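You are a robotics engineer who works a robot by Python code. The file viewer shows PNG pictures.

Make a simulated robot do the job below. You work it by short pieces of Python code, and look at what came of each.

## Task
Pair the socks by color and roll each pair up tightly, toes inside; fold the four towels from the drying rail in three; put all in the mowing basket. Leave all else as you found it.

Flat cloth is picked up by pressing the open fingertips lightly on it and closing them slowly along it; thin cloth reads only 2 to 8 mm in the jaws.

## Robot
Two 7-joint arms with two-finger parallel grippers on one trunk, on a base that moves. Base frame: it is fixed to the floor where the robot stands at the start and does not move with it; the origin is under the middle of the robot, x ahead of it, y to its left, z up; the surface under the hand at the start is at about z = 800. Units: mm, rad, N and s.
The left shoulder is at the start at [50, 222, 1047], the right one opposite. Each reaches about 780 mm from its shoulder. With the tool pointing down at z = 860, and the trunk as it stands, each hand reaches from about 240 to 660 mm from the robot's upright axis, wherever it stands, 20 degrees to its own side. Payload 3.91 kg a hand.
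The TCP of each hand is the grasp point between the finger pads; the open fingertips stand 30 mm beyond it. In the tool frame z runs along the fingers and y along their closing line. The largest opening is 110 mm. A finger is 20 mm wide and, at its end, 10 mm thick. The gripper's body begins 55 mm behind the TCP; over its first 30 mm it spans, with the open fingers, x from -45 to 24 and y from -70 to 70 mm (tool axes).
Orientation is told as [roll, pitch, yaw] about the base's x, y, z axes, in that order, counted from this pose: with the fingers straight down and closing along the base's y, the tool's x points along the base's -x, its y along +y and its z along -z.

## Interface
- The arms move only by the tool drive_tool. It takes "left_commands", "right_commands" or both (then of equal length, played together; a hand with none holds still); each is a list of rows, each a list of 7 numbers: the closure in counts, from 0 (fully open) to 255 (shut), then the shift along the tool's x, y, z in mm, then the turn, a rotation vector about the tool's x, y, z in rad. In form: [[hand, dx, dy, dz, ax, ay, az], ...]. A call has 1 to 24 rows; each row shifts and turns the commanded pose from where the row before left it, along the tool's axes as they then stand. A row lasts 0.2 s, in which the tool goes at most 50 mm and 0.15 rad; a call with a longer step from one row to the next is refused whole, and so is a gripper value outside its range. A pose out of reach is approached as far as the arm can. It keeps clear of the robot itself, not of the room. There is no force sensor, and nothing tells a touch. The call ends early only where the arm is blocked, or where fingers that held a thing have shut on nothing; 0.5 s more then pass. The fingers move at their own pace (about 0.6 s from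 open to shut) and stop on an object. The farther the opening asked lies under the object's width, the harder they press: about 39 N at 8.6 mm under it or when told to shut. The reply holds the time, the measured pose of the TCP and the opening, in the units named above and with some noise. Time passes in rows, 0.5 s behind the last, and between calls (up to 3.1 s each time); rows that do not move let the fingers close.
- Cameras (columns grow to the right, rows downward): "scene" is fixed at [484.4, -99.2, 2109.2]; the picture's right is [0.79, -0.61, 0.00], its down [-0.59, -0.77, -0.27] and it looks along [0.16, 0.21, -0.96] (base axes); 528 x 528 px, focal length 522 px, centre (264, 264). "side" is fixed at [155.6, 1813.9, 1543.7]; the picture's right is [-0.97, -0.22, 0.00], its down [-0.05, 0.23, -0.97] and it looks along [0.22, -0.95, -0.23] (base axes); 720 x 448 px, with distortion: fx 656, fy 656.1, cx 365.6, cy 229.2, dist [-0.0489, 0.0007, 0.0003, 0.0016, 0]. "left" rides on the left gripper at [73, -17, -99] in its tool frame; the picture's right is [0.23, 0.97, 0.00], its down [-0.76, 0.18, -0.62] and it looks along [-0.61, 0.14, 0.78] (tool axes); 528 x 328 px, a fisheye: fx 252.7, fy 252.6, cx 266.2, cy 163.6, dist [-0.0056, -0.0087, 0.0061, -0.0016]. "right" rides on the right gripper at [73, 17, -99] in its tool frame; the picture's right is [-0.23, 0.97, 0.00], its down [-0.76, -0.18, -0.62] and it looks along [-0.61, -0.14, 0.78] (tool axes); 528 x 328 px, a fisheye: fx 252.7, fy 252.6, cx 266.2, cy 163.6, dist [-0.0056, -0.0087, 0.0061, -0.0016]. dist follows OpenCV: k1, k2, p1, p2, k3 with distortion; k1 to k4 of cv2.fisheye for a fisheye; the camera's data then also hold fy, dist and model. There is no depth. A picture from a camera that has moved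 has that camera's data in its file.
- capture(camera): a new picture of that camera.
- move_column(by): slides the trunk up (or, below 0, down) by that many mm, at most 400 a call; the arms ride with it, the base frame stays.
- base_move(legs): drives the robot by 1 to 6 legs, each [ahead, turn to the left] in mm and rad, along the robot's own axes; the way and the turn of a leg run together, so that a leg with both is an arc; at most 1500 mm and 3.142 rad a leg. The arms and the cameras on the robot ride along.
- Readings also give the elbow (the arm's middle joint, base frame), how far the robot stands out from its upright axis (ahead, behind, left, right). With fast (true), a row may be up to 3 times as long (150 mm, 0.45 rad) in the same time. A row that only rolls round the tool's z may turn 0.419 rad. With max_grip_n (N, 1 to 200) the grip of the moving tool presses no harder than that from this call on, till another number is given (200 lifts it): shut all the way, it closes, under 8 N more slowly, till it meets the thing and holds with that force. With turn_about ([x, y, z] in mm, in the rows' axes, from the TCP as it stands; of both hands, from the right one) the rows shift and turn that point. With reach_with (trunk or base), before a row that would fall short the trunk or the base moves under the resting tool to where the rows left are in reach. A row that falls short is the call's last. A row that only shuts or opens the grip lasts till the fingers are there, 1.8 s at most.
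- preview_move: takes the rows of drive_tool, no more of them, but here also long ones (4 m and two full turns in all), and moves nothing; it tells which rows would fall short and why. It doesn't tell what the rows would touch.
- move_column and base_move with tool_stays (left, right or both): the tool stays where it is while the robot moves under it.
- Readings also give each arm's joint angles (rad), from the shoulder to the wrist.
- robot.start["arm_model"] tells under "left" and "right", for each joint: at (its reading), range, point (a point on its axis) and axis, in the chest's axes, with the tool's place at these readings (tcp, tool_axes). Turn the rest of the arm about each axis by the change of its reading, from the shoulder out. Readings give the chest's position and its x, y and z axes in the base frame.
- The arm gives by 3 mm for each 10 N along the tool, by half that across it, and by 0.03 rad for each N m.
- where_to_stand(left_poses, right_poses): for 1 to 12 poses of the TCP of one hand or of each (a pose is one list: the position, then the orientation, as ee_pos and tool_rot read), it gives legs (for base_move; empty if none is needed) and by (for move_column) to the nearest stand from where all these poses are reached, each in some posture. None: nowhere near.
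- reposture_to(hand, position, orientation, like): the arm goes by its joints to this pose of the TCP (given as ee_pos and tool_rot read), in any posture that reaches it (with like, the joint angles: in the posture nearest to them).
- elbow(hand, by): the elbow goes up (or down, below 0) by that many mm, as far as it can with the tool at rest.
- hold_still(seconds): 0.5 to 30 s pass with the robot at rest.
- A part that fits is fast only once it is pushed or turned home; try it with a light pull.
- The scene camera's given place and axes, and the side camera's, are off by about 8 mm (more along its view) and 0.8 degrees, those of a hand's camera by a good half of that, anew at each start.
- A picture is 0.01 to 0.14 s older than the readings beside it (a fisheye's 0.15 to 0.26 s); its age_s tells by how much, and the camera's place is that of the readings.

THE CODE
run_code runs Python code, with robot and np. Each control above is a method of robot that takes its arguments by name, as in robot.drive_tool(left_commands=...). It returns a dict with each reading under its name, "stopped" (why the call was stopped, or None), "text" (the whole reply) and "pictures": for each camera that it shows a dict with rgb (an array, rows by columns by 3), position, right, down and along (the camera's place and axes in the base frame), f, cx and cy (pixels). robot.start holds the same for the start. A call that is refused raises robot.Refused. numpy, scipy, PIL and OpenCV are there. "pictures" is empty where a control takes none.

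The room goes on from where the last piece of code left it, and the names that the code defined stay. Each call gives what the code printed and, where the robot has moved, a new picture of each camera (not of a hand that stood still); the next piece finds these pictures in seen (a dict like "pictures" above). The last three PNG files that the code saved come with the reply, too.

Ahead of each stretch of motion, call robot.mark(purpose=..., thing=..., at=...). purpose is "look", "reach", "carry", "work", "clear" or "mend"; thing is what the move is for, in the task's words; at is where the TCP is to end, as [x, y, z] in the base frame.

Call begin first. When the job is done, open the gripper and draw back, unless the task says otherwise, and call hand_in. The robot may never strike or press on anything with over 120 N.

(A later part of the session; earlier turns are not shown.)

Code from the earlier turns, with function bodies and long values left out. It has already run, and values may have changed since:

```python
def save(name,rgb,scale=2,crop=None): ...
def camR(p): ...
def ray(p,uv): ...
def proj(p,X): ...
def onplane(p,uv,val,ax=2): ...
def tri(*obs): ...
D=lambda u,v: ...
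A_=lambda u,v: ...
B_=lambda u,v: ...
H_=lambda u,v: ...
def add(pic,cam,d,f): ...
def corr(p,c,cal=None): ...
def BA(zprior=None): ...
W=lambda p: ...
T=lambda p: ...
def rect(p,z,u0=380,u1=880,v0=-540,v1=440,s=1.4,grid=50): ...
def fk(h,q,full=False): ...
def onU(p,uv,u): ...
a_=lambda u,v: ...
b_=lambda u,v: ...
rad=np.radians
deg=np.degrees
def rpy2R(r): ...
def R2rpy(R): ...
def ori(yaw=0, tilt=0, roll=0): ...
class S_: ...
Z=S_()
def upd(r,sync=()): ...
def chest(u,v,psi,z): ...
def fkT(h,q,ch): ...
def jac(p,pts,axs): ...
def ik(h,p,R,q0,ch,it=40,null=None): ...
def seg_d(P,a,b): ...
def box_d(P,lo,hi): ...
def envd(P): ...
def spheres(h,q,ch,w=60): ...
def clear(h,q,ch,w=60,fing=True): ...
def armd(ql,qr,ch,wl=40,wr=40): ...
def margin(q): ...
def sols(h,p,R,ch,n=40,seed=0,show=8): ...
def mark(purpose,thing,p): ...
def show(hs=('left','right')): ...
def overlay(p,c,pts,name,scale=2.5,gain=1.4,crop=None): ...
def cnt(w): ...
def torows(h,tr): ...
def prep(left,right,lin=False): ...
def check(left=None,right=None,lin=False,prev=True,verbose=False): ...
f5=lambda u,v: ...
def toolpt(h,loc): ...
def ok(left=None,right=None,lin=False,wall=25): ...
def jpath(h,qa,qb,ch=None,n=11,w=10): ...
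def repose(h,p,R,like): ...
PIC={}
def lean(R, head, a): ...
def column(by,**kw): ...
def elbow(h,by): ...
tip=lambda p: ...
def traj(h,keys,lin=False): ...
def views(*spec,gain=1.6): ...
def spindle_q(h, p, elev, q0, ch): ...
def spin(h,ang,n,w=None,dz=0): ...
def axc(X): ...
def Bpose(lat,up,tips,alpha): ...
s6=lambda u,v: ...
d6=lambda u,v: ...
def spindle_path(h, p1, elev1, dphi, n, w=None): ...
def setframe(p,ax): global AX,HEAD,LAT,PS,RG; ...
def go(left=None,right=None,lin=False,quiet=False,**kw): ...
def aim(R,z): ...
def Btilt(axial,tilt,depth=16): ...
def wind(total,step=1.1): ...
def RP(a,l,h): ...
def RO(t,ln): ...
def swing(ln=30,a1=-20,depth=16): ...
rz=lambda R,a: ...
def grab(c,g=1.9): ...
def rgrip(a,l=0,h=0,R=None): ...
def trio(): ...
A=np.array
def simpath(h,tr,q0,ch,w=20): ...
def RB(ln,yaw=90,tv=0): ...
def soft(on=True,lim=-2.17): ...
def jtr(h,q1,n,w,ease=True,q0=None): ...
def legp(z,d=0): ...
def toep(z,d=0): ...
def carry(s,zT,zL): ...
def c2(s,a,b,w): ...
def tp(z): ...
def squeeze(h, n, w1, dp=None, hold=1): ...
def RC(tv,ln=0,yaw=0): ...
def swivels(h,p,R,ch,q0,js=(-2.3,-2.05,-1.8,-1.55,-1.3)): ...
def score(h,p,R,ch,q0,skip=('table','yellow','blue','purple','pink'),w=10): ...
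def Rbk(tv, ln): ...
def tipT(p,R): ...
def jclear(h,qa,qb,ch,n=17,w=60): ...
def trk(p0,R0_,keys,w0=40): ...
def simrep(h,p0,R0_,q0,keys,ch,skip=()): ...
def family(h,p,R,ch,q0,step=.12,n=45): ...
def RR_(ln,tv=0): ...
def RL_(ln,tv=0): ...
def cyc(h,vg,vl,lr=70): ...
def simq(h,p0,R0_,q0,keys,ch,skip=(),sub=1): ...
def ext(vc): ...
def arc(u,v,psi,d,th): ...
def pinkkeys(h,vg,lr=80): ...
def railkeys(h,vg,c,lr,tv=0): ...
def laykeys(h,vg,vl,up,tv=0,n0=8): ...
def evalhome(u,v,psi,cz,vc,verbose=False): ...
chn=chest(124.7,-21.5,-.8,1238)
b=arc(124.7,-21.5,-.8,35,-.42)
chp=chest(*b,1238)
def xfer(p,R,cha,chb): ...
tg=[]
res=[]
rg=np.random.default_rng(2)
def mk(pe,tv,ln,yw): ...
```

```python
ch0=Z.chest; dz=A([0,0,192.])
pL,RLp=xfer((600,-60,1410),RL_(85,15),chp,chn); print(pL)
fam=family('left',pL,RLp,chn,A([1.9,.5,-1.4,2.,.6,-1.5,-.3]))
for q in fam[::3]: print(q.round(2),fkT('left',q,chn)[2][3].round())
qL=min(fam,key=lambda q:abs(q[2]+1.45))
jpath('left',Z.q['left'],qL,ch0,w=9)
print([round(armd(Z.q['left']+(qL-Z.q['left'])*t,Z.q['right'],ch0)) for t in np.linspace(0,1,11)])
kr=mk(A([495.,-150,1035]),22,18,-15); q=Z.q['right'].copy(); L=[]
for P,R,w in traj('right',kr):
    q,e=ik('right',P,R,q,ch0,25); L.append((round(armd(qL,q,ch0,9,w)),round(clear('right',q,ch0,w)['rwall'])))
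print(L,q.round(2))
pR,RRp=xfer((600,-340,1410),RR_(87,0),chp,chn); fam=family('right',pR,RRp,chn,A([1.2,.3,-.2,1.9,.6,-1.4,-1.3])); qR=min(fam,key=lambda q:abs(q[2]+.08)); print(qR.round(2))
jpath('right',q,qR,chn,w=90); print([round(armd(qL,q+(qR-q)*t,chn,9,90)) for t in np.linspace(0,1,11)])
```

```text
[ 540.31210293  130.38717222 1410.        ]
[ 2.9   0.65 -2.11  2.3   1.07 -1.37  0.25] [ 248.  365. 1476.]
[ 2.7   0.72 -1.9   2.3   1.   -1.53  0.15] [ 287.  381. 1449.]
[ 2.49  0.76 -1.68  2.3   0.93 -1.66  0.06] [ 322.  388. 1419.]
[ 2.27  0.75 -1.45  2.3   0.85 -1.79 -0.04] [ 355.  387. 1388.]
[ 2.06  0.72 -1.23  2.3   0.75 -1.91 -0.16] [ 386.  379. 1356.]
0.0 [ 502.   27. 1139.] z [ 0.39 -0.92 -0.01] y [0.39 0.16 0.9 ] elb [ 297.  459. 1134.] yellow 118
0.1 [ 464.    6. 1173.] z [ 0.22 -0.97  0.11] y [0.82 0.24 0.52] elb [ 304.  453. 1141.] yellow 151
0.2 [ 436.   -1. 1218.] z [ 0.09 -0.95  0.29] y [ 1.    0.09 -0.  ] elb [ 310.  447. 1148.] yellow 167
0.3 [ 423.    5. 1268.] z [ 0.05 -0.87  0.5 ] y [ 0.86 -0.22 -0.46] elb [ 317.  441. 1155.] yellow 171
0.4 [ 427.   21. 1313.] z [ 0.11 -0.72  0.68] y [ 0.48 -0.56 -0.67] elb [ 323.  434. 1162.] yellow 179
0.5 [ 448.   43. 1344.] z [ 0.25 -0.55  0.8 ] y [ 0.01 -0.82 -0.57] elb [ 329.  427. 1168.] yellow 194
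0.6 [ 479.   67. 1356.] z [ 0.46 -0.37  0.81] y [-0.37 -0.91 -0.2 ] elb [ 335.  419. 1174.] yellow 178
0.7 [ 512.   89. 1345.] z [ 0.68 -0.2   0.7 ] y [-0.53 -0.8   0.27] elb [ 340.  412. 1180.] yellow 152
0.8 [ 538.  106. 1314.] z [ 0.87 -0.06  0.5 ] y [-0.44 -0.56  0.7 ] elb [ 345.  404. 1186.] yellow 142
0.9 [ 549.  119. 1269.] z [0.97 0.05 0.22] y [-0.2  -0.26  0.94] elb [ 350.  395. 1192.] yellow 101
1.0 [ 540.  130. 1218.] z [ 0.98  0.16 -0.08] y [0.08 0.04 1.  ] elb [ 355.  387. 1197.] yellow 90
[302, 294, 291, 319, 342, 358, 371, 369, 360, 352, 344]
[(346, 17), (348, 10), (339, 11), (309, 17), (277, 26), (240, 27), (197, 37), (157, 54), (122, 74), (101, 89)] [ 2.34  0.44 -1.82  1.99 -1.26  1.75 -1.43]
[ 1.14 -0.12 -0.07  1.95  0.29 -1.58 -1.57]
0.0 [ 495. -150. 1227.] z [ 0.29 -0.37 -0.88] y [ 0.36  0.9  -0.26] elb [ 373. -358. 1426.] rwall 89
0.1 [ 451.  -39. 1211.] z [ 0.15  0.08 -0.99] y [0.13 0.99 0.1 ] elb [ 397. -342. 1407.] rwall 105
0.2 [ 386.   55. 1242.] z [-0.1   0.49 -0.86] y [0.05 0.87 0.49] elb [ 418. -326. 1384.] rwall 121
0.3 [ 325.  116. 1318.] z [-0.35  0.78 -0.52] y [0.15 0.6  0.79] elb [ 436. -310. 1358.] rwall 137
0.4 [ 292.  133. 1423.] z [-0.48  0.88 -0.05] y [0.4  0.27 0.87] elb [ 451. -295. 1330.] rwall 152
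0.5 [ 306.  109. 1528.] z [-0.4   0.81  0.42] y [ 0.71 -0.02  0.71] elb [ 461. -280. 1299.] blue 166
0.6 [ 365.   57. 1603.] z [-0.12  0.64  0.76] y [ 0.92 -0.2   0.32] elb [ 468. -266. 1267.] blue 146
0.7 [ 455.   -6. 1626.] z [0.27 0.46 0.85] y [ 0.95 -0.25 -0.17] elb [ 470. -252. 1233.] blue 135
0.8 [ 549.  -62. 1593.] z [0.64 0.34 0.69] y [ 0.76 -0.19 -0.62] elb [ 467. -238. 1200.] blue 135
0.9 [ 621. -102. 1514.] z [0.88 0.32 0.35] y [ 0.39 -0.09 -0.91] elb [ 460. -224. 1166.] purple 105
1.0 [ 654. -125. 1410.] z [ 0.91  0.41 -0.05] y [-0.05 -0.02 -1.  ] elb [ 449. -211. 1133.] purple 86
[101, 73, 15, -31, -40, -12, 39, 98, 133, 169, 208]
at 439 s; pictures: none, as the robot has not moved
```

```python
def bodyd(h,q,ch,w=60):
    s=spheres(h,q,ch,w)[4:]; P=(s[:,:3]-ch[0])@ch[1]
    return float((np.minimum(box_d(P,[-130,-150,-300],[130,150,120]),box_d(P,[-100,-115,120],[185,115,460]))-s[:,3]).min())
def pathscore(h,qs,ch,qo,w=40):
    m=1e9; kk=''; L=0; pp=None
    for q in qs:
        c=clear(h,q,ch,w); c['body']=bodyd(h,q,ch,w); c['arm']=armd(qo,q,ch,9,w) if h=='right' else armd(q,qo,ch,w,9); k=min(c,key=c.get)
        if c[k]<m: m,kk=c[k],k
        p=fkT(h,q,ch)[0]; L+=0 if pp is None else np.linalg.norm(p-pp); pp=p
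    return m,kk,L
def dev(h,qa,qb,ch):
    P=A([fkT(h,qa+(qb-qa)*t,ch)[0] for t in np.linspace(0,1,11)]); return seg_d(P,P[0],P[-1]).max()
pL,RLp=xfer((625,20,1410),RL_(85,15),chp,chn); fam=family('left',pL,RLp,chn,A([1.9,.5,-1.4,2.,.6,-1.5,-.3])); qL=min(fam,key=lambda q:abs(q[2]+1.45)); print(pL,qL.round(2))
kr=mk(A([530.,-215,1010]),25,10,-12); qs0,me,mm,wo=simpath('right',traj('right',kr),Z.q['right'],ch0,60); print(qs0.round(2),wo)
rg=np.random.default_rng(3); res=[]
for it in range(900):
    qm=A([rg.uniform(1.5,2.6),rg.uniform(.1,.9),rg.uniform(-2.1,-.9),rg.uniform(1.2,2.2),rg.uniform(-1.8,-.8),rg.uniform(.1,.9),rg.uniform(-2.2,-1)])
    if dev('right',qm,qR,chn)>170: continue
    qs=[qs0+(qm-qs0)*t for t in np.linspace(.15,1,7)]+[qm+(qR-qm)*t for t in np.linspace(.12,1,8)]
    m,kk,L=pathscore('right',qs,chn,qL)
    res.append((min(m,45)-L/25,round(m),kk,round(L),qm.round(2),fkT('right',qm,chn)[0].round()))
res.sort(key=lambda x:-x[0]); print(len(res))
for r_ in res[:8]: print(r_)
```

```text
[ 530.5184902   213.62829877 1410.        ] [ 2.28  1.1  -1.42  2.39  0.89 -1.62 -0.23]
[ 2.26  0.58 -1.93  1.91 -1.34  1.79 -1.73] {'table': 72.62983752780087, 'wall': 155.79926065695793, 'rwall': 9.984466473236978, 'rail': 39.31643346683269, 'urail': 277.6489168907192, 'basket': 44.77374023996114, 'yellow': 216.51237437102304, 'blue': 6.93975783090788, 'purple': 190.72249175197672, 'pink': 138.9927932380534}
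192
(np.float64(12.925328141053122), 50, 'purple', 802, array([ 1.7 ,  0.32, -1.05,  1.24, -0.88,  0.46, -1.31]), array([ 679.,   31., 1481.]))
(np.float64(12.368403329473622), 55, 'rwall', 816, array([ 1.7 ,  0.54, -1.04,  1.54, -1.08,  0.32, -1.16]), array([ 633.,  -23., 1505.]))
(np.float64(12.070101430300582), 43, 'rwall', 782, array([ 1.76,  0.61, -0.96,  1.22, -0.89,  0.44, -1.44]), array([ 708., -152., 1557.]))
(np.float64(11.819120477816021), 64, 'arm', 830, array([ 1.63,  0.26, -1.17,  1.47, -0.91,  0.1 , -1.44]), array([ 625.,  103., 1442.]))
(np.float64(10.03120813505079), 55, 'rwall', 874, array([ 2.1 ,  0.55, -1.37,  1.33, -1.06,  0.47, -1.19]), array([ 663.,  -48., 1547.]))
(np.float64(9.112505719293807), 67, 'rwall', 897, array([ 1.75,  0.23, -1.06,  1.34, -1.07,  0.45, -1.39]), array([ 614.,   97., 1488.]))
(np.float64(8.938652119914416), 61, 'rwall', 902, array([ 1.95,  0.39, -1.  ,  1.28, -0.88,  0.8 , -1.6 ]), array([ 576.,   13., 1561.]))
(np.float64(8.769604507777878), 59, 'pink', 906, array([ 1.81,  0.39, -0.91,  1.25, -1.49,  0.58, -2.13]), array([ 687.,  -44., 1558.]))
at 439 s; pictures: none, as the robot has not moved
```

```python
pL,RLp=xfer((640,-5,1410),RL_(85,15),chp,chn); fam=family('left',pL,RLp,chn,A([1.9,.5,-1.4,2.,.6,-1.5,-.3])); qL=min(fam,key=lambda q:abs(q[2]+1.5)); print(pL,qL.round(2))
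print('left',pathscore('left',[Z.q['left']+(qL-Z.q['left'])*t for t in np.linspace(0,1,15)],ch0,Z.q['right'],9),dev('left',Z.q['left'],qL,ch0))
for qm in(A([1.7,.48,-1.04,1.5,-1.0,.33,-1.22]),A([1.7,.42,-1.05,1.42,-.95,.35,-1.3]),A([1.72,.4,-1.08,1.36,-.9,.38,-1.3])):
    print(fkT('right',qm,chn)[0].round(),pathscore('right',[qs0+(qm-qs0)*t for t in np.linspace(0,1,13)],chn,qL),dev('right',qs0,qm,chn).round(),pathscore('right',[qm+(qR-qm)*t for t in np.linspace(0,1,13)],chn,qL),dev('right',qm,qR,chn).round())
jpath('right',qs0,qm,chn); jpath('right',qm,qR,chn)
```

```text
[ 554.40883563  196.91748206 1410.        ] [ 2.27  1.02 -1.48  2.33  0.83 -1.6  -0.19]
left (15.482765068632204, 'body', np.float64(481.8696047683429)) 174.51624872989197
[ 633.   -1. 1501.] (53.31164315064569, 'rwall', np.float64(487.3721848312558)) 127.0 (70.33783262389467, 'pink', np.float64(402.96581823015595)) 139.0
[ 647.   14. 1496.] (53.31164315064569, 'rwall', np.float64(492.7302885243382)) 126.0 (70.05770866117308, 'urail', np.float64(394.32660947685116)) 137.0
[ 660.   17. 1490.] (53.31164315064569, 'rwall', np.float64(488.7545125397977)) 122.0 (69.52010982742752, 'urail', np.float64(389.9031963923058)) 135.0
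0.0 [ 530. -215. 1202.] z [ 0.16 -0.42 -0.89] y [ 0.28  0.89 -0.37] elb [ 375. -394. 1397.] rwall 53
0.1 [ 542. -169. 1200.] z [ 0.19 -0.22 -0.96] y [ 0.28  0.95 -0.16] elb [ 385. -389. 1389.] rwall 58
0.2 [ 552. -121. 1207.] z [ 0.2   0.   -0.98] y [0.28 0.96 0.06] elb [ 394. -384. 1380.] rwall 63
0.3 [ 560.  -75. 1223.] z [ 0.2   0.23 -0.95] y [0.3  0.91 0.28] elb [ 402. -379. 1370.] rwall 68
0.4 [ 568.  -34. 1247.] z [ 0.2   0.44 -0.88] y [0.32 0.82 0.48] elb [ 411. -374. 1360.] rwall 73
0.5 [ 576.    2. 1280.] z [ 0.2   0.63 -0.75] y [0.36 0.67 0.65] elb [ 418. -370. 1350.] rwall 77
0.6 [ 585.   28. 1319.] z [ 0.2   0.78 -0.59] y [0.41 0.48 0.78] elb [ 425. -365. 1338.] rwall 82
0.7 [ 598.   44. 1362.] z [ 0.2   0.9  -0.39] y [0.46 0.27 0.85] elb [ 432. -361. 1327.] rwall 86
0.8 [ 614.   48. 1408.] z [ 0.23  0.96 -0.18] y [0.53 0.03 0.85] elb [ 437. -356. 1315.] rwall 91
0.9 [ 635.   39. 1451.] z [0.27 0.96 0.04] y [ 0.58 -0.2   0.79] elb [ 442. -352. 1302.] purple 85
1.0 [ 660.   17. 1490.] z [0.33 0.91 0.24] y [ 0.63 -0.41  0.66] elb [ 447. -348. 1289.] purple 74
0.0 [ 660.   17. 1490.] z [0.33 0.91 0.24] y [ 0.63 -0.41  0.66] elb [ 447. -348. 1289.] purple 74
0.1 [ 636.   20. 1534.] z [0.29 0.83 0.47] y [ 0.68 -0.53  0.51] elb [ 454. -334. 1275.] purple 101
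0.2 [ 622.    6. 1570.] z [0.31 0.69 0.65] y [ 0.74 -0.6   0.3 ] elb [ 459. -320. 1261.] purple 118
0.3 [ 619.  -18. 1592.] z [0.37 0.53 0.76] y [ 0.78 -0.62  0.05] elb [ 463. -307. 1245.] purple 128
0.4 [ 625.  -47. 1599.] z [0.49 0.38 0.79] y [ 0.79 -0.58 -0.21] elb [ 466. -293. 1229.] purple 131
0.5 [ 638.  -75. 1592.] z [0.62 0.26 0.74] y [ 0.74 -0.49 -0.45] elb [ 467. -279. 1213.] purple 127
0.6 [ 652.  -98. 1570.] z [0.75 0.18 0.63] y [ 0.65 -0.37 -0.67] elb [ 466. -265. 1197.] purple 123
0.7 [ 663. -114. 1537.] z [0.86 0.17 0.47] y [ 0.5  -0.25 -0.83] elb [ 464. -251. 1181.] pink 124
0.8 [ 669. -123. 1498.] z [0.93 0.21 0.3 ] y [ 0.33 -0.14 -0.93] elb [ 461. -238. 1165.] purple 92
0.9 [ 666. -126. 1454.] z [0.95 0.3  0.11] y [ 0.14 -0.06 -0.99] elb [ 455. -224. 1149.] pink 74
1.0 [ 654. -125. 1410.] z [ 0.91  0.41 -0.05] y [-0.05 -0.02 -1.  ] elb [ 449. -211. 1133.] urail 82
at 439 s; pictures: none, as the robot has not moved
```

```python
for (uu,vv,zz,j) in[(660,-15,1425,-1.5),(660,-15,1425,-1.8),(670,-30,1430,-1.6),(650,-40,1425,-1.6)]:
    pL,RLp=xfer((uu,vv,zz),RL_(85,15),chp,chn); fam=family('left',pL,RLp,chn,A([1.9,.5,-1.4,2.,.6,-1.5,-.3])); qL=min(fam,key=lambda q:abs(q[2]-j))
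    print(pL.round(),qL.round(2),pathscore('left',[Z.q['left']+(qL-Z.q['left'])*t for t in np.linspace(0,1,15)],ch0,Z.q['right'],9),dev('left',Z.q['left'],qL,ch0).round(),pathscore('right',[qs0+(qm-qs0)*t for t in np.linspace(0,1,13)],chn,qL)[:2],round(min(clear('left',qL,chp,9).values())))
```

```text
[ 577.  196. 1425.] [ 2.25  0.98 -1.48  2.22  0.81 -1.56 -0.24] (27.43186947699281, 'body', np.float64(480.3613131184893)) 170.0 (53.31164315064569, 'rwall') 69
[ 577.  196. 1425.] [ 2.54  0.96 -1.81  2.22  0.88 -1.43 -0.12] (32.20534170336789, 'body', np.float64(445.9165370625183)) 156.0 (53.31164315064569, 'rwall') 69
[ 592.  186. 1430.] [ 2.32  0.92 -1.58  2.16  0.81 -1.51 -0.2 ] (35.90441731135953, 'body', np.float64(466.5763428291269)) 164.0 (53.31164315064569, 'rwall') 59
[ 578.  169. 1425.] [ 2.33  0.88 -1.57  2.2   0.83 -1.58 -0.15] (26.43501128914852, 'body', np.float64(466.4813196523762)) 167.0 (53.31164315064569, 'rwall') 79
at 439 s; pictures: none, as the robot has not moved
```

```python
pL,RLp=xfer((660,-15,1425),RL_(85,15),chp,chn); fam=family('left',pL,RLp,chn,A([1.9,.5,-1.4,2.,.6,-1.5,-.3])); qL=min(fam,key=lambda q:abs(q[2]+1.75))
mark('reach','pink towel',pL-dz)
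repose('left',pL-dz,RLp,qL)
kr=mk(A([530.,-215,1010]),25,10,-12)
check(right=kr)
save('a.png',grab('left',1.3),2)
```

```text
miss [-0.3  0.7  0. ] [-0.002 -0.003 -0.001] []
left p [ 576.5  196.7 1233. ] err [0. 0. 0.] [0. 0. 0.] w 9.1 q [ 2.5   0.97 -1.76  2.23  0.87 -1.44 -0.14] elb [ 293.  434. 1191.]
chest [ 124.8  -21.4 1046.1] psi -0.8 t 444.3 stopped None
right n 10 step 34 mm 0.054 rad ikerr 0.0 marg 0.18 q [ 2.26  0.58 -1.92  1.91 -1.34  1.79 -1.73] elb [ 375. -394. 1205.] {'rwall': (10, 2), 'blue': (7, 3)}
arm-arm 222
every row is in reach
at 444 s; pictures: scene, left, side, a.png
```

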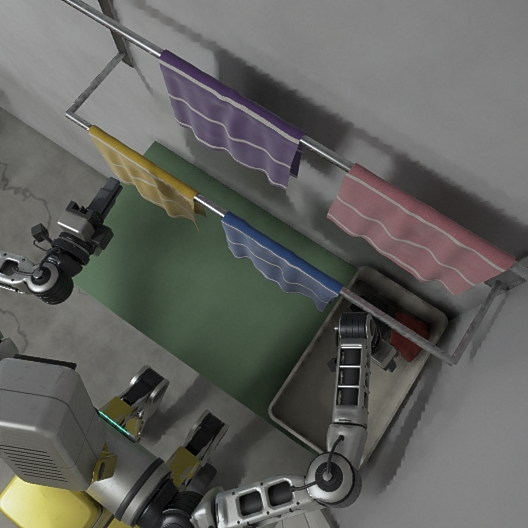

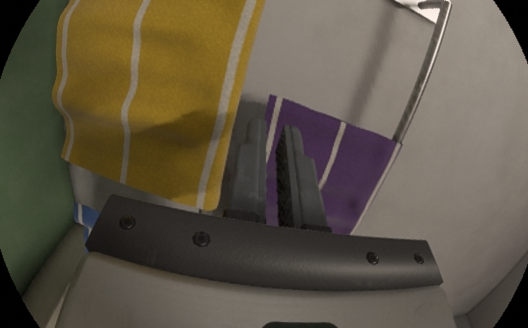

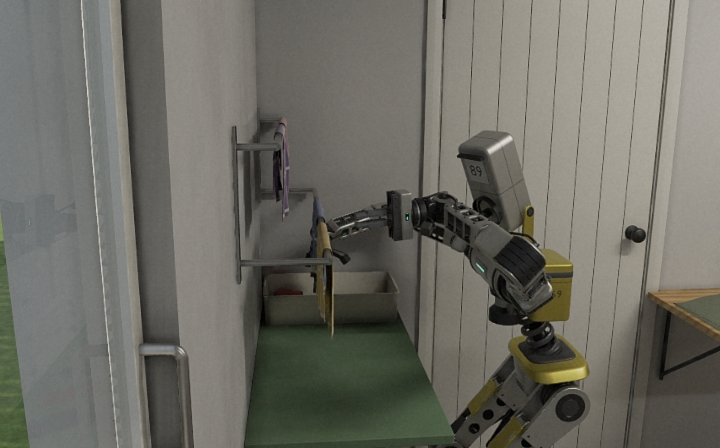

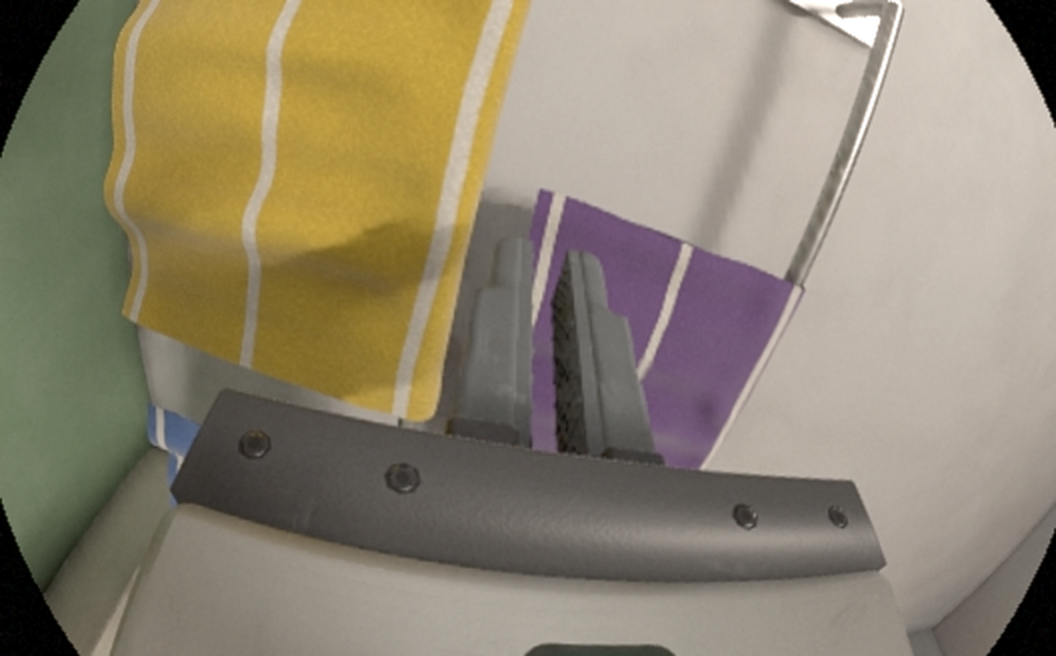

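```python
KEEP={'l0':PIC['left']}
mark('clear','red sock roll',(530,-215,1010))
go(right=kr)
KEEP['r0']=robot.capture(camera='right')['pictures']['right']; save('a.png',grab('right',1.6),2)
mark('reach','pink towel',(530,-215,1202))
column(190)
save('b.png',grab('scene',1.8),4,(250,240,470,480)); KEEP['l1']=robot.capture(camera='left')['pictures']['left']; save('c.png',grab('left',1.3),2)
```

```text
right p [ 529.9 -215.4 1010.7] err [-0.1 -0.4  0.7] [ 0.     0.001 -0.003] w 90.4 q [ 2.27  0.57 -1.94  1.91 -1.33  1.78 -1.73] elb [ 373. -393. 1208.]
chest [ 124.8  -21.6 1045.6] psi -0.8 t 446.8 stopped None
left p [ 576.9  196.  1422.2] err [0. 0. 0.] [0. 0. 0.] w 9.1 q [ 2.52  0.97 -1.78  2.22  0.87 -1.44 -0.13] elb [ 293.  433. 1382.]
right p [ 529.6 -215.2 1199.7] err [0. 0. 0.] [0. 0. 0.] w 90.4 q [ 2.28  0.57 -1.95  1.91 -1.33  1.78 -1.74] elb [ 373. -391. 1399.]
chest [ 124.7  -21.5 1235.2] psi -0.8 t 449.6 stopped None
at 450 s; pictures: scene, right, left, side, a.png, b.png, c.png
```

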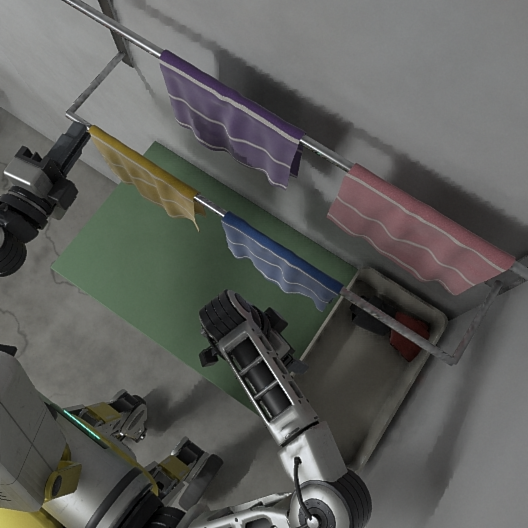

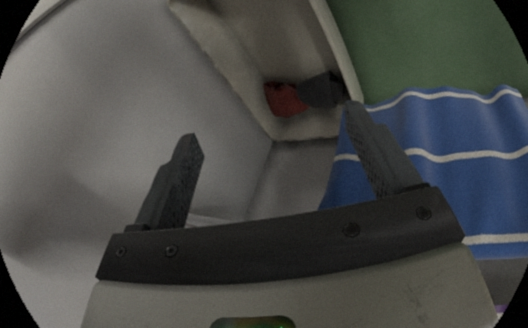

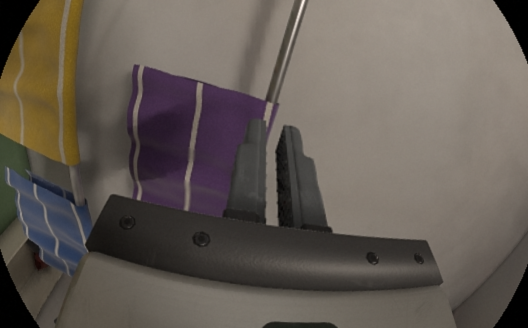

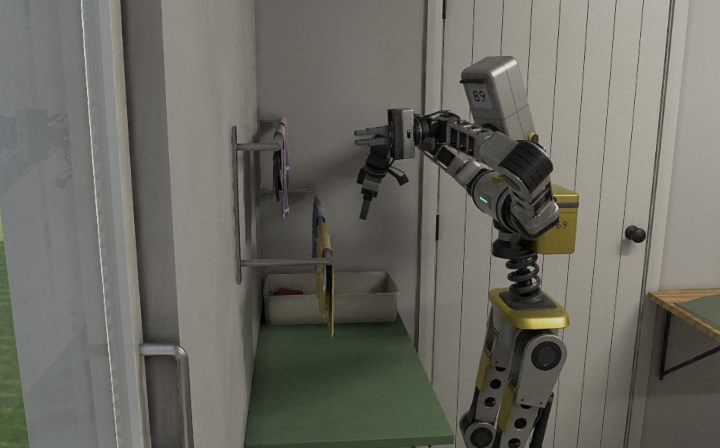

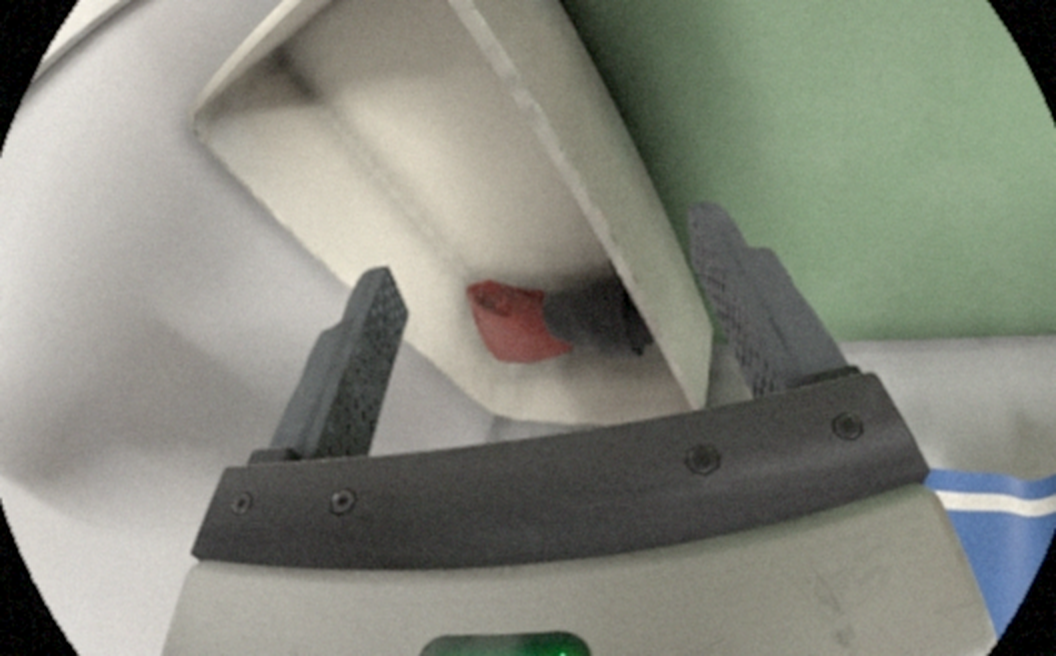

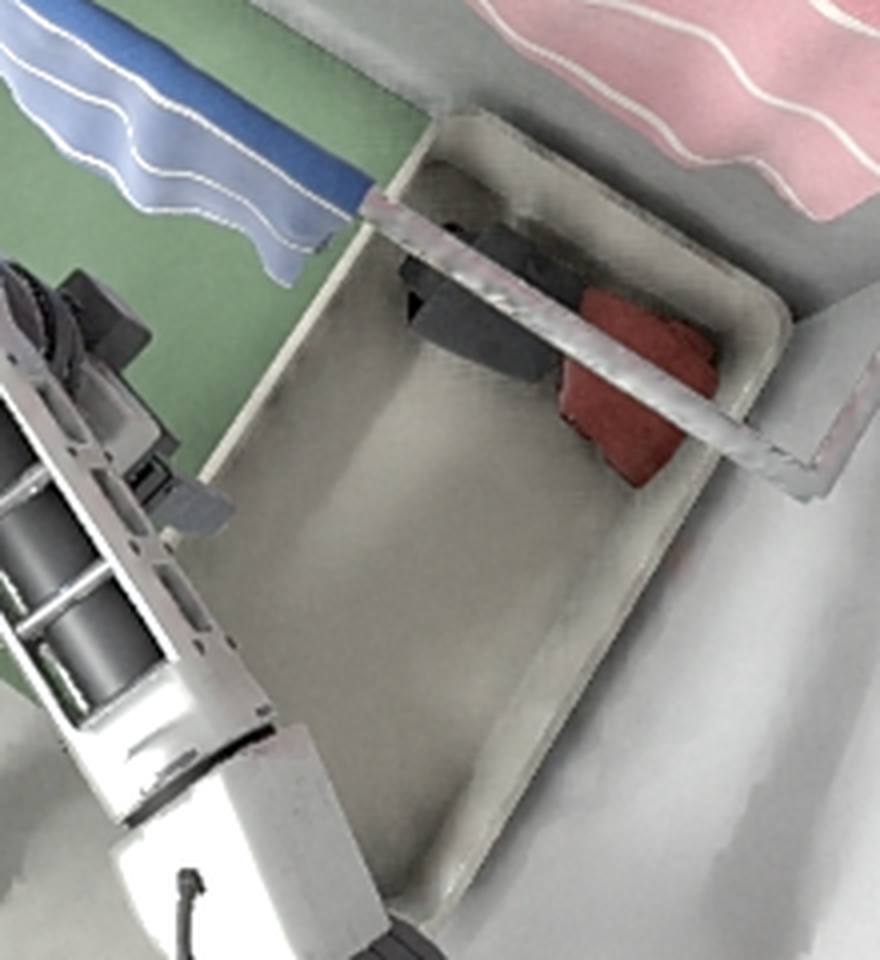

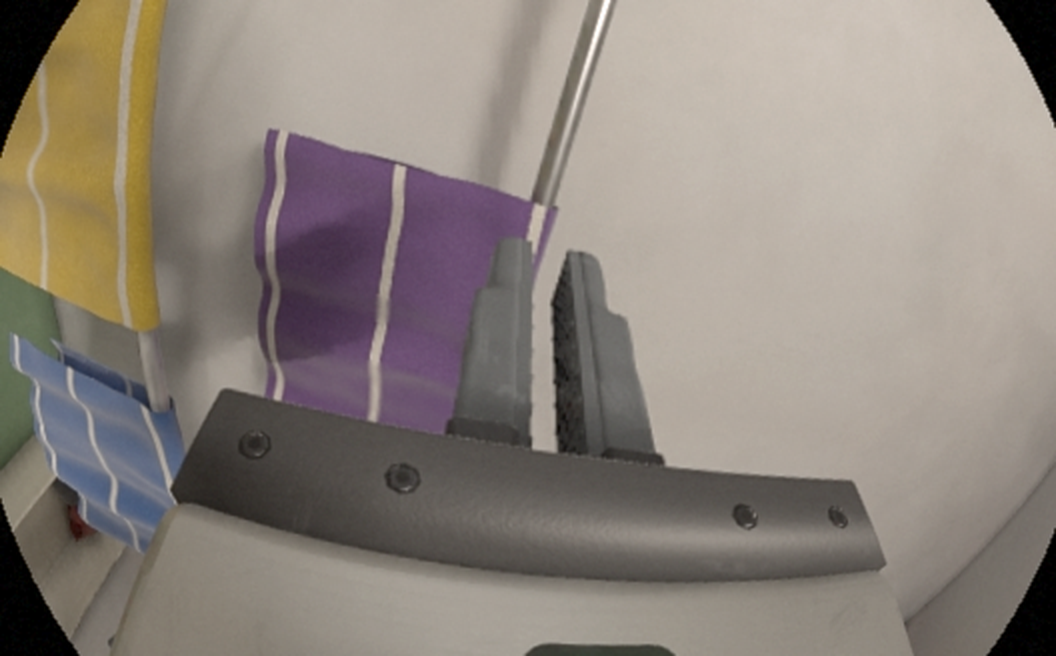

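```python
qm=A([1.7,.45,-1.05,1.46,-.98,.34,-1.26]); chn=Z.chest
pm,Rm,_,_=fkT('right',qm,chn)
print(pathscore('right',[Z.q['right']+(qm-Z.q['right'])*t for t in np.linspace(0,1,13)],chn,Z.q['left'],90),pathscore('right',[qm+(qR-qm)*t for t in np.linspace(0,1,13)],chn,Z.q['left'],90))
pR,RRp,_,_=fkT('right',qR,chn)
mark('reach','pink towel',pR)
repose('right',pm,Rm,qm)
if abs(Z.q['right']-qm).max()<.2: repose('right',pR,RRp,qR)
KEEP['r1']=robot.capture(camera='right')['pictures']['right']; save('a.png',grab('right',1.5),2)
```

```text
(55.20537411117675, 'rwall', np.float64(489.87435453539126)) (56.6645311600504, 'pink', np.float64(399.7200765527427))
miss [-0.1 -0.6 -0.4] [ 0.004  0.    -0.001] []
right p [ 641.2    6.5 1493.1] err [0. 0. 0.] [0. 0. 0.] w 90.4 q [ 2.07  0.53 -1.62  1.46  0.61  0.26 -2.51] elb [ 404. -381. 1363.]
chest [ 124.7  -21.5 1235.3] psi -0.8 t 452.7 stopped None
at 453 s; pictures: scene, right, side, a.png
```

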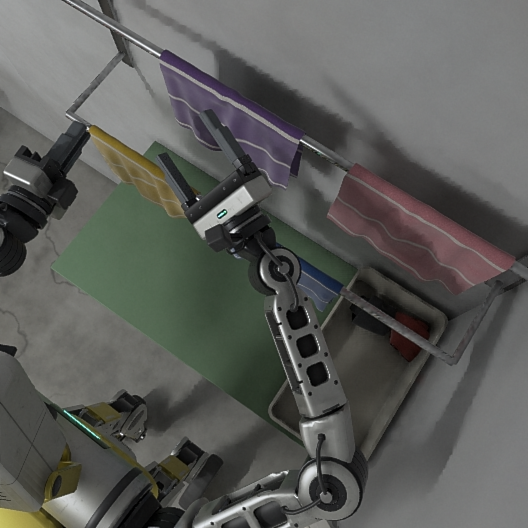

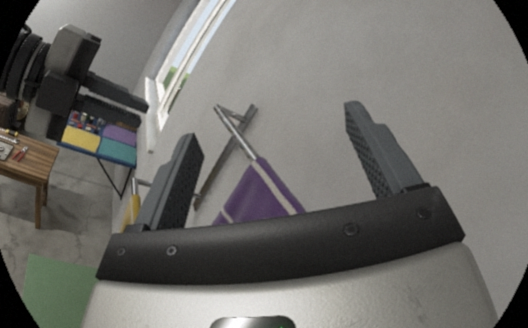

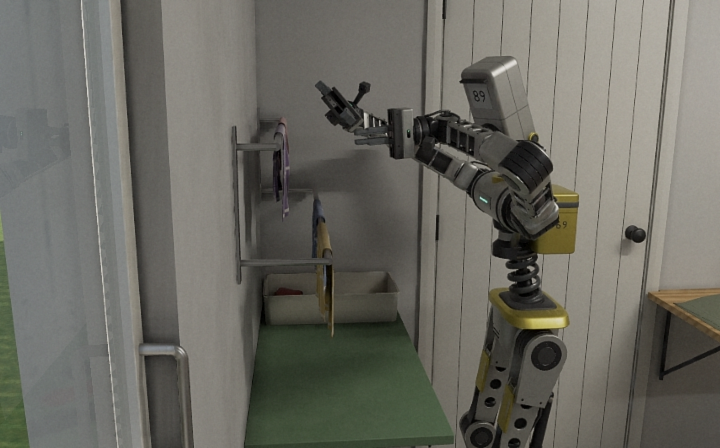

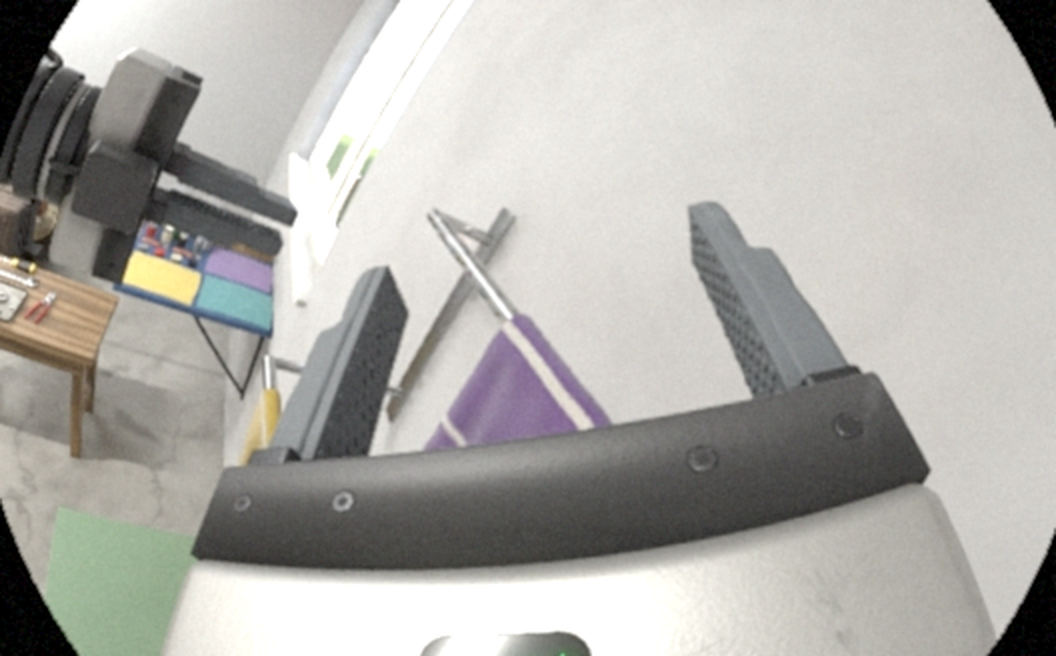

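```python
fam=family('right',pR,RRp,chn,qR)
for q in fam[::3]:
    print(q.round(2),fkT('right',q,chn)[2][3].round(),pathscore('right',[Z.q['right']+(q-Z.q['right'])*t for t in np.linspace(0,1,13)],chn,Z.q['left'],90),dev('right',Z.q['right'],q,chn).round())
jpath('right',Z.q['right'],qR,chn,w=90)
```

```text
[ 2.83  0.52 -2.51  1.95  0.35 -0.39  0.65] [ 266. -383. 1482.] (56.38058413272154, 'purple', np.float64(201.49940782946018)) 50.0
[ 2.75  0.61 -2.39  1.95  0.51 -0.44  0.39] [ 280. -404. 1463.] (42.74261751624795, 'rwall', np.float64(181.17799112654058)) 35.0
[ 2.63  0.69 -2.23  1.95  0.64 -0.51  0.15] [ 297. -424. 1438.] (23.101542381685874, 'rwall', np.float64(166.4620095413352)) 21.0
[ 2.47  0.77 -2.03  1.95  0.73 -0.6  -0.06] [ 317. -439. 1408.] (7.517166571173902, 'rwall', np.float64(160.6920398999105)) 13.0
[ 2.29  0.81 -1.8   1.95  0.77 -0.7  -0.23] [ 337. -449. 1376.] (-1.9815358207742406, 'rwall', np.float64(160.91677093555867)) 14.0
[ 2.09  0.83 -1.56  1.95  0.79 -0.8  -0.38] [ 357. -452. 1343.] (-5.055021613979818, 'rwall', np.float64(162.72860816850542)) 17.0
[ 1.89  0.81 -1.31  1.95  0.79 -0.9  -0.51] [ 376. -449. 1309.] (-1.6207026902550865, 'rwall', np.float64(164.24462061731887)) 19.0
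[ 1.7   0.75 -1.07  1.95  0.77 -1.01 -0.64] [ 396. -438. 1273.] (9.294927911153536, 'rwall', np.float64(164.93640646345466)) 20.0
[ 1.52  0.66 -0.84  1.95  0.73 -1.12 -0.79] [ 415. -417. 1236.] (29.72214529942329, 'rwall', np.float64(165.12612993179442)) 18.0
[ 1.37  0.52 -0.62  1.95  0.66 -1.24 -0.94] [ 432. -385. 1199.] (46.96839193990612, 'purple', np.float64(168.57551104856694)) 15.0
[ 1.26  0.35 -0.44  1.95  0.58 -1.36 -1.12] [ 445. -341. 1167.] (56.955191225679485, 'purple', np.float64(188.05347909089994)) 17.0
[ 1.19  0.15 -0.27  1.95  0.47 -1.47 -1.3 ] [ 452. -288. 1143.] (65.72240868330391, 'rwall', np.float64(235.3784103627441)) 38.0
[ 1.15 -0.05 -0.12  1.95  0.34 -1.55 -1.5 ] [ 451. -230. 1131.] (62.164943178689214, 'arm', np.float64(308.4287914133489)) 68.0
[ 1.14 -0.26  0.03  1.95  0.2  -1.61 -1.71] [ 442. -172. 1133.] (38.60138790918607, 'arm', np.float64(399.91952840992025)) 105.0
0.0 [ 641.    6. 1493.] z [0.33 0.9  0.28] y [ 0.58 -0.43  0.69] elb [ 404. -381. 1362.] rwall 66
0.1 [ 629.   39. 1495.] z [0.36 0.88 0.31] y [ 0.67 -0.47  0.57] elb [ 421. -364. 1346.] rwall 83
0.2 [ 617.   61. 1501.] z [0.4  0.85 0.34] y [ 0.74 -0.52  0.42] elb [ 436. -346. 1327.] rwall 101
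0.3 [ 606.   71. 1509.] z [0.45 0.81 0.36] y [ 0.79 -0.55  0.25] elb [ 449. -329. 1306.] rwall 118
0.4 [ 599.   69. 1518.] z [0.52 0.76 0.38] y [ 0.82 -0.57  0.04] elb [ 458. -312. 1283.] rwall 135
0.5 [ 598.   55. 1524.] z [0.59 0.71 0.39] y [ 0.8  -0.57 -0.18] elb [ 465. -294. 1259.] purple 135
0.6 [ 604.   30. 1525.] z [0.67 0.64 0.37] y [ 0.74 -0.53 -0.42] elb [ 468. -277. 1234.] purple 125
0.7 [ 615.   -3. 1515.] z [0.76 0.57 0.32] y [ 0.61 -0.46 -0.64] elb [ 468. -260. 1208.] purple 107
0.8 [ 629.  -43. 1494.] z [0.83 0.5  0.23] y [ 0.44 -0.35 -0.83] elb [ 465. -244. 1182.] purple 86
0.9 [ 644.  -84. 1458.] z [0.89 0.45 0.1 ] y [ 0.21 -0.2  -0.96] elb [ 459. -227. 1156.] purple 76
1.0 [ 655. -125. 1407.] z [ 0.91  0.41 -0.05] y [-0.05 -0.02 -1.  ] elb [ 449. -211. 1130.] purple 85
at 453 s; pictures: none, as the robot has not moved
```

```python
pR2=A([655,-75,1412.]); fam=family('right',pR2,RRp,chn,qR); qR2=min(fam,key=lambda q:abs(q[2]+.2)); print(qR2.round(2))
print(min(clear('right',q,chn)['rwall'] for q in fam),pathscore('right',[Z.q['right']+(qR2-Z.q['right'])*t for t in np.linspace(0,1,13)],chn,Z.q['left'],90))
mark('reach','pink towel',pR2)
repose('right',pR2,RRp,qR2)
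KEEP['r1']=robot.capture(camera='right')['pictures']['right']; save('a.png',grab('right',1.5),2)
```

```text
[ 1.16 -0.2  -0.18  1.9   0.18 -1.53 -1.5 ]
31.211726416958356 (38.94643958534783, 'arm', np.float64(313.08382167746316))
miss [ 0.1 -0.4  0.1] [-0.     0.     0.001] []
right p [ 655.1  -75.4 1412.1] err [0. 0. 0.] [0. 0. 0.] w 90.4 q [ 2.53  0.58 -2.09  1.9   0.69 -0.63  0.13] elb [ 326. -394. 1443.]
chest [ 124.6  -21.4 1235.8] psi -0.8 t 456.3 stopped None
at 456 s; pictures: scene, right, side, a.png
```

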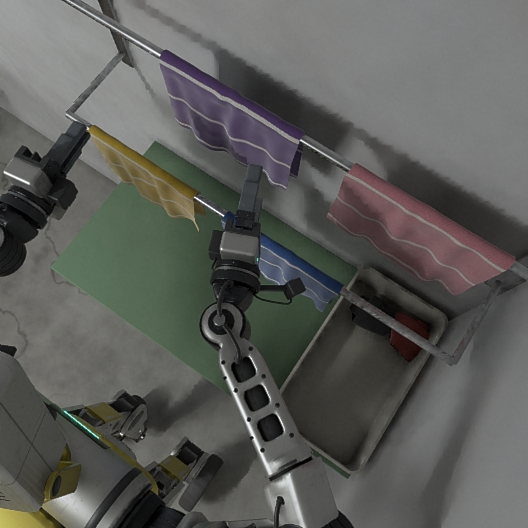

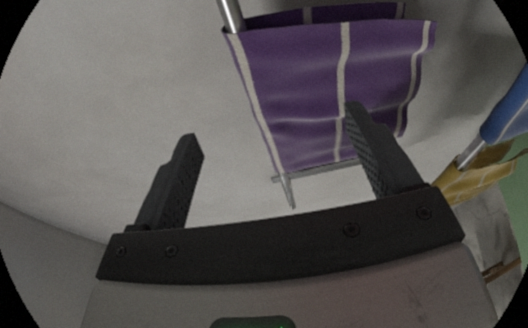

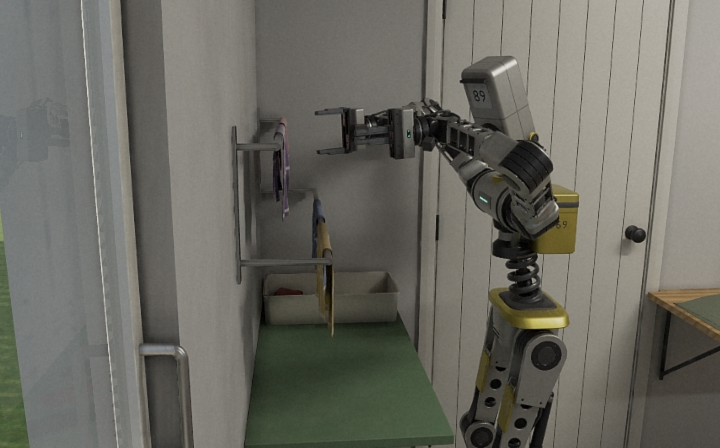

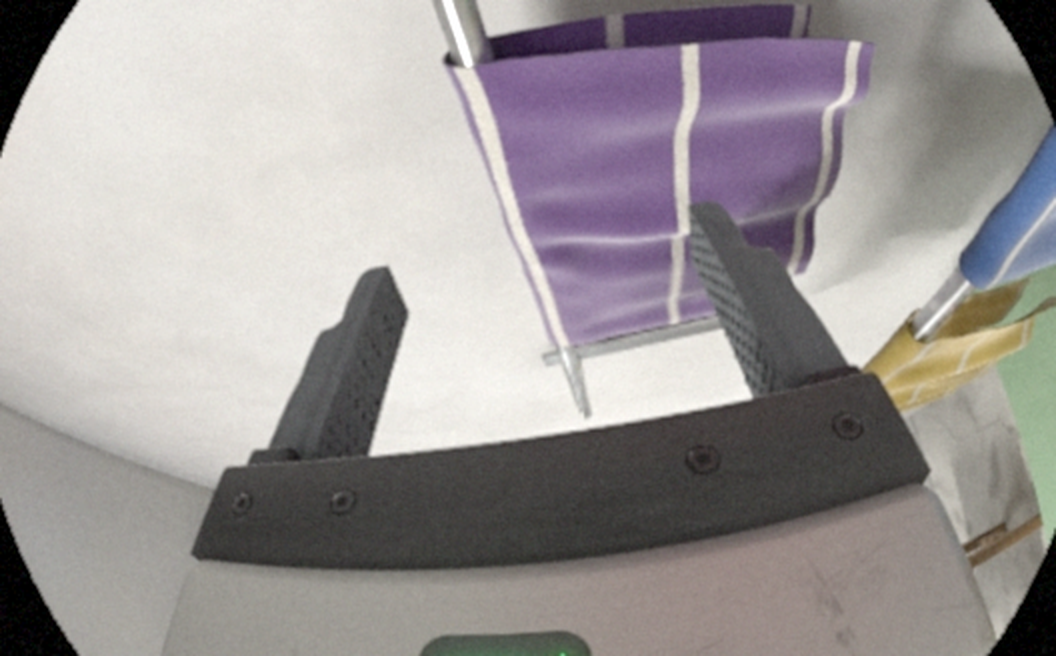

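```python
elbow('right',-315)
```

```text
['right hand out of reach, approached as far as the arm can: row 1']
right p [ 654.6  -75.6 1411.6] err [-0.4 -0.3 -0.5] [-0.002  0.    -0.   ] w 90.4 q [ 1.22  0.01 -0.34  1.9   0.33 -1.48 -1.29] elb [ 457. -246. 1150.]
chest [ 124.8  -21.7 1235.5] psi -0.8 t 459.2 stopped None
at 459 s; pictures: scene, side
```

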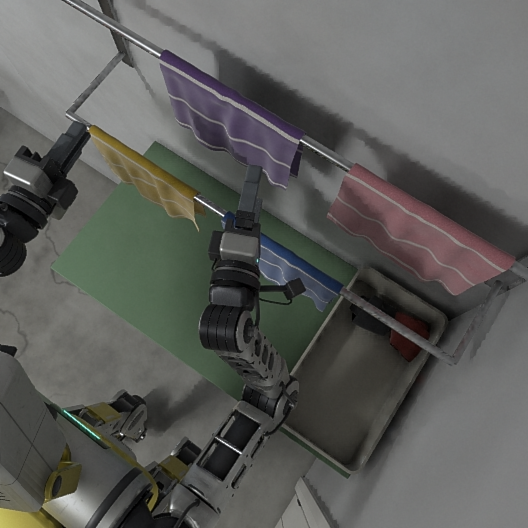

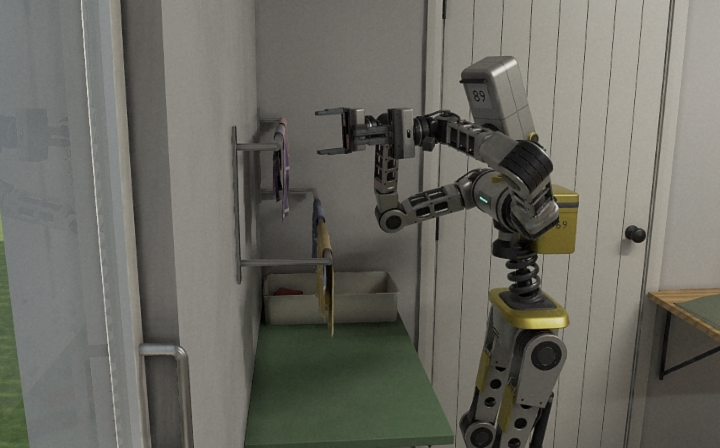

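```python
mark('reach','pink towel',(620,-295,1412))
def base(legs):
    r=robot.base_move(legs=[[float(a),float(b)] for a,b in legs]); upd(r,('left','right')); show()
    print([l for l in r['text'].split('\n') if not any(l.startswith(s) for s in('time_s','left_','right_','trunk','robot x','stands','chest'))]); return r
base([[35,-.42]])
KEEP['r2']=robot.capture(camera='right')['pictures']['right']; KEEP['l2']=robot.capture(camera='left')['pictures']['left']
save('a.png',grab('right',1.5),2); save('b.png',grab('left',1.3),2)
```

```text
left p [ 660.9  -16.1 1422.8] err [0. 0. 0.] [0. 0. 0.] w 9.1 q [ 2.52  0.97 -1.78  2.22  0.87 -1.44 -0.14] elb [ 498.  317. 1382.]
right p [ 620.5 -295.5 1412.2] err [0. 0. 0.] [0. 0. 0.] w 90.4 q [ 1.22  0.02 -0.34  1.9   0.33 -1.48 -1.28] elb [ 370. -370. 1150.]
chest [ 158.8  -29.2 1235.5] psi -25.0 t 461.1 stopped None
[]
at 461 s; pictures: scene, right, left, side, a.png, b.png
```

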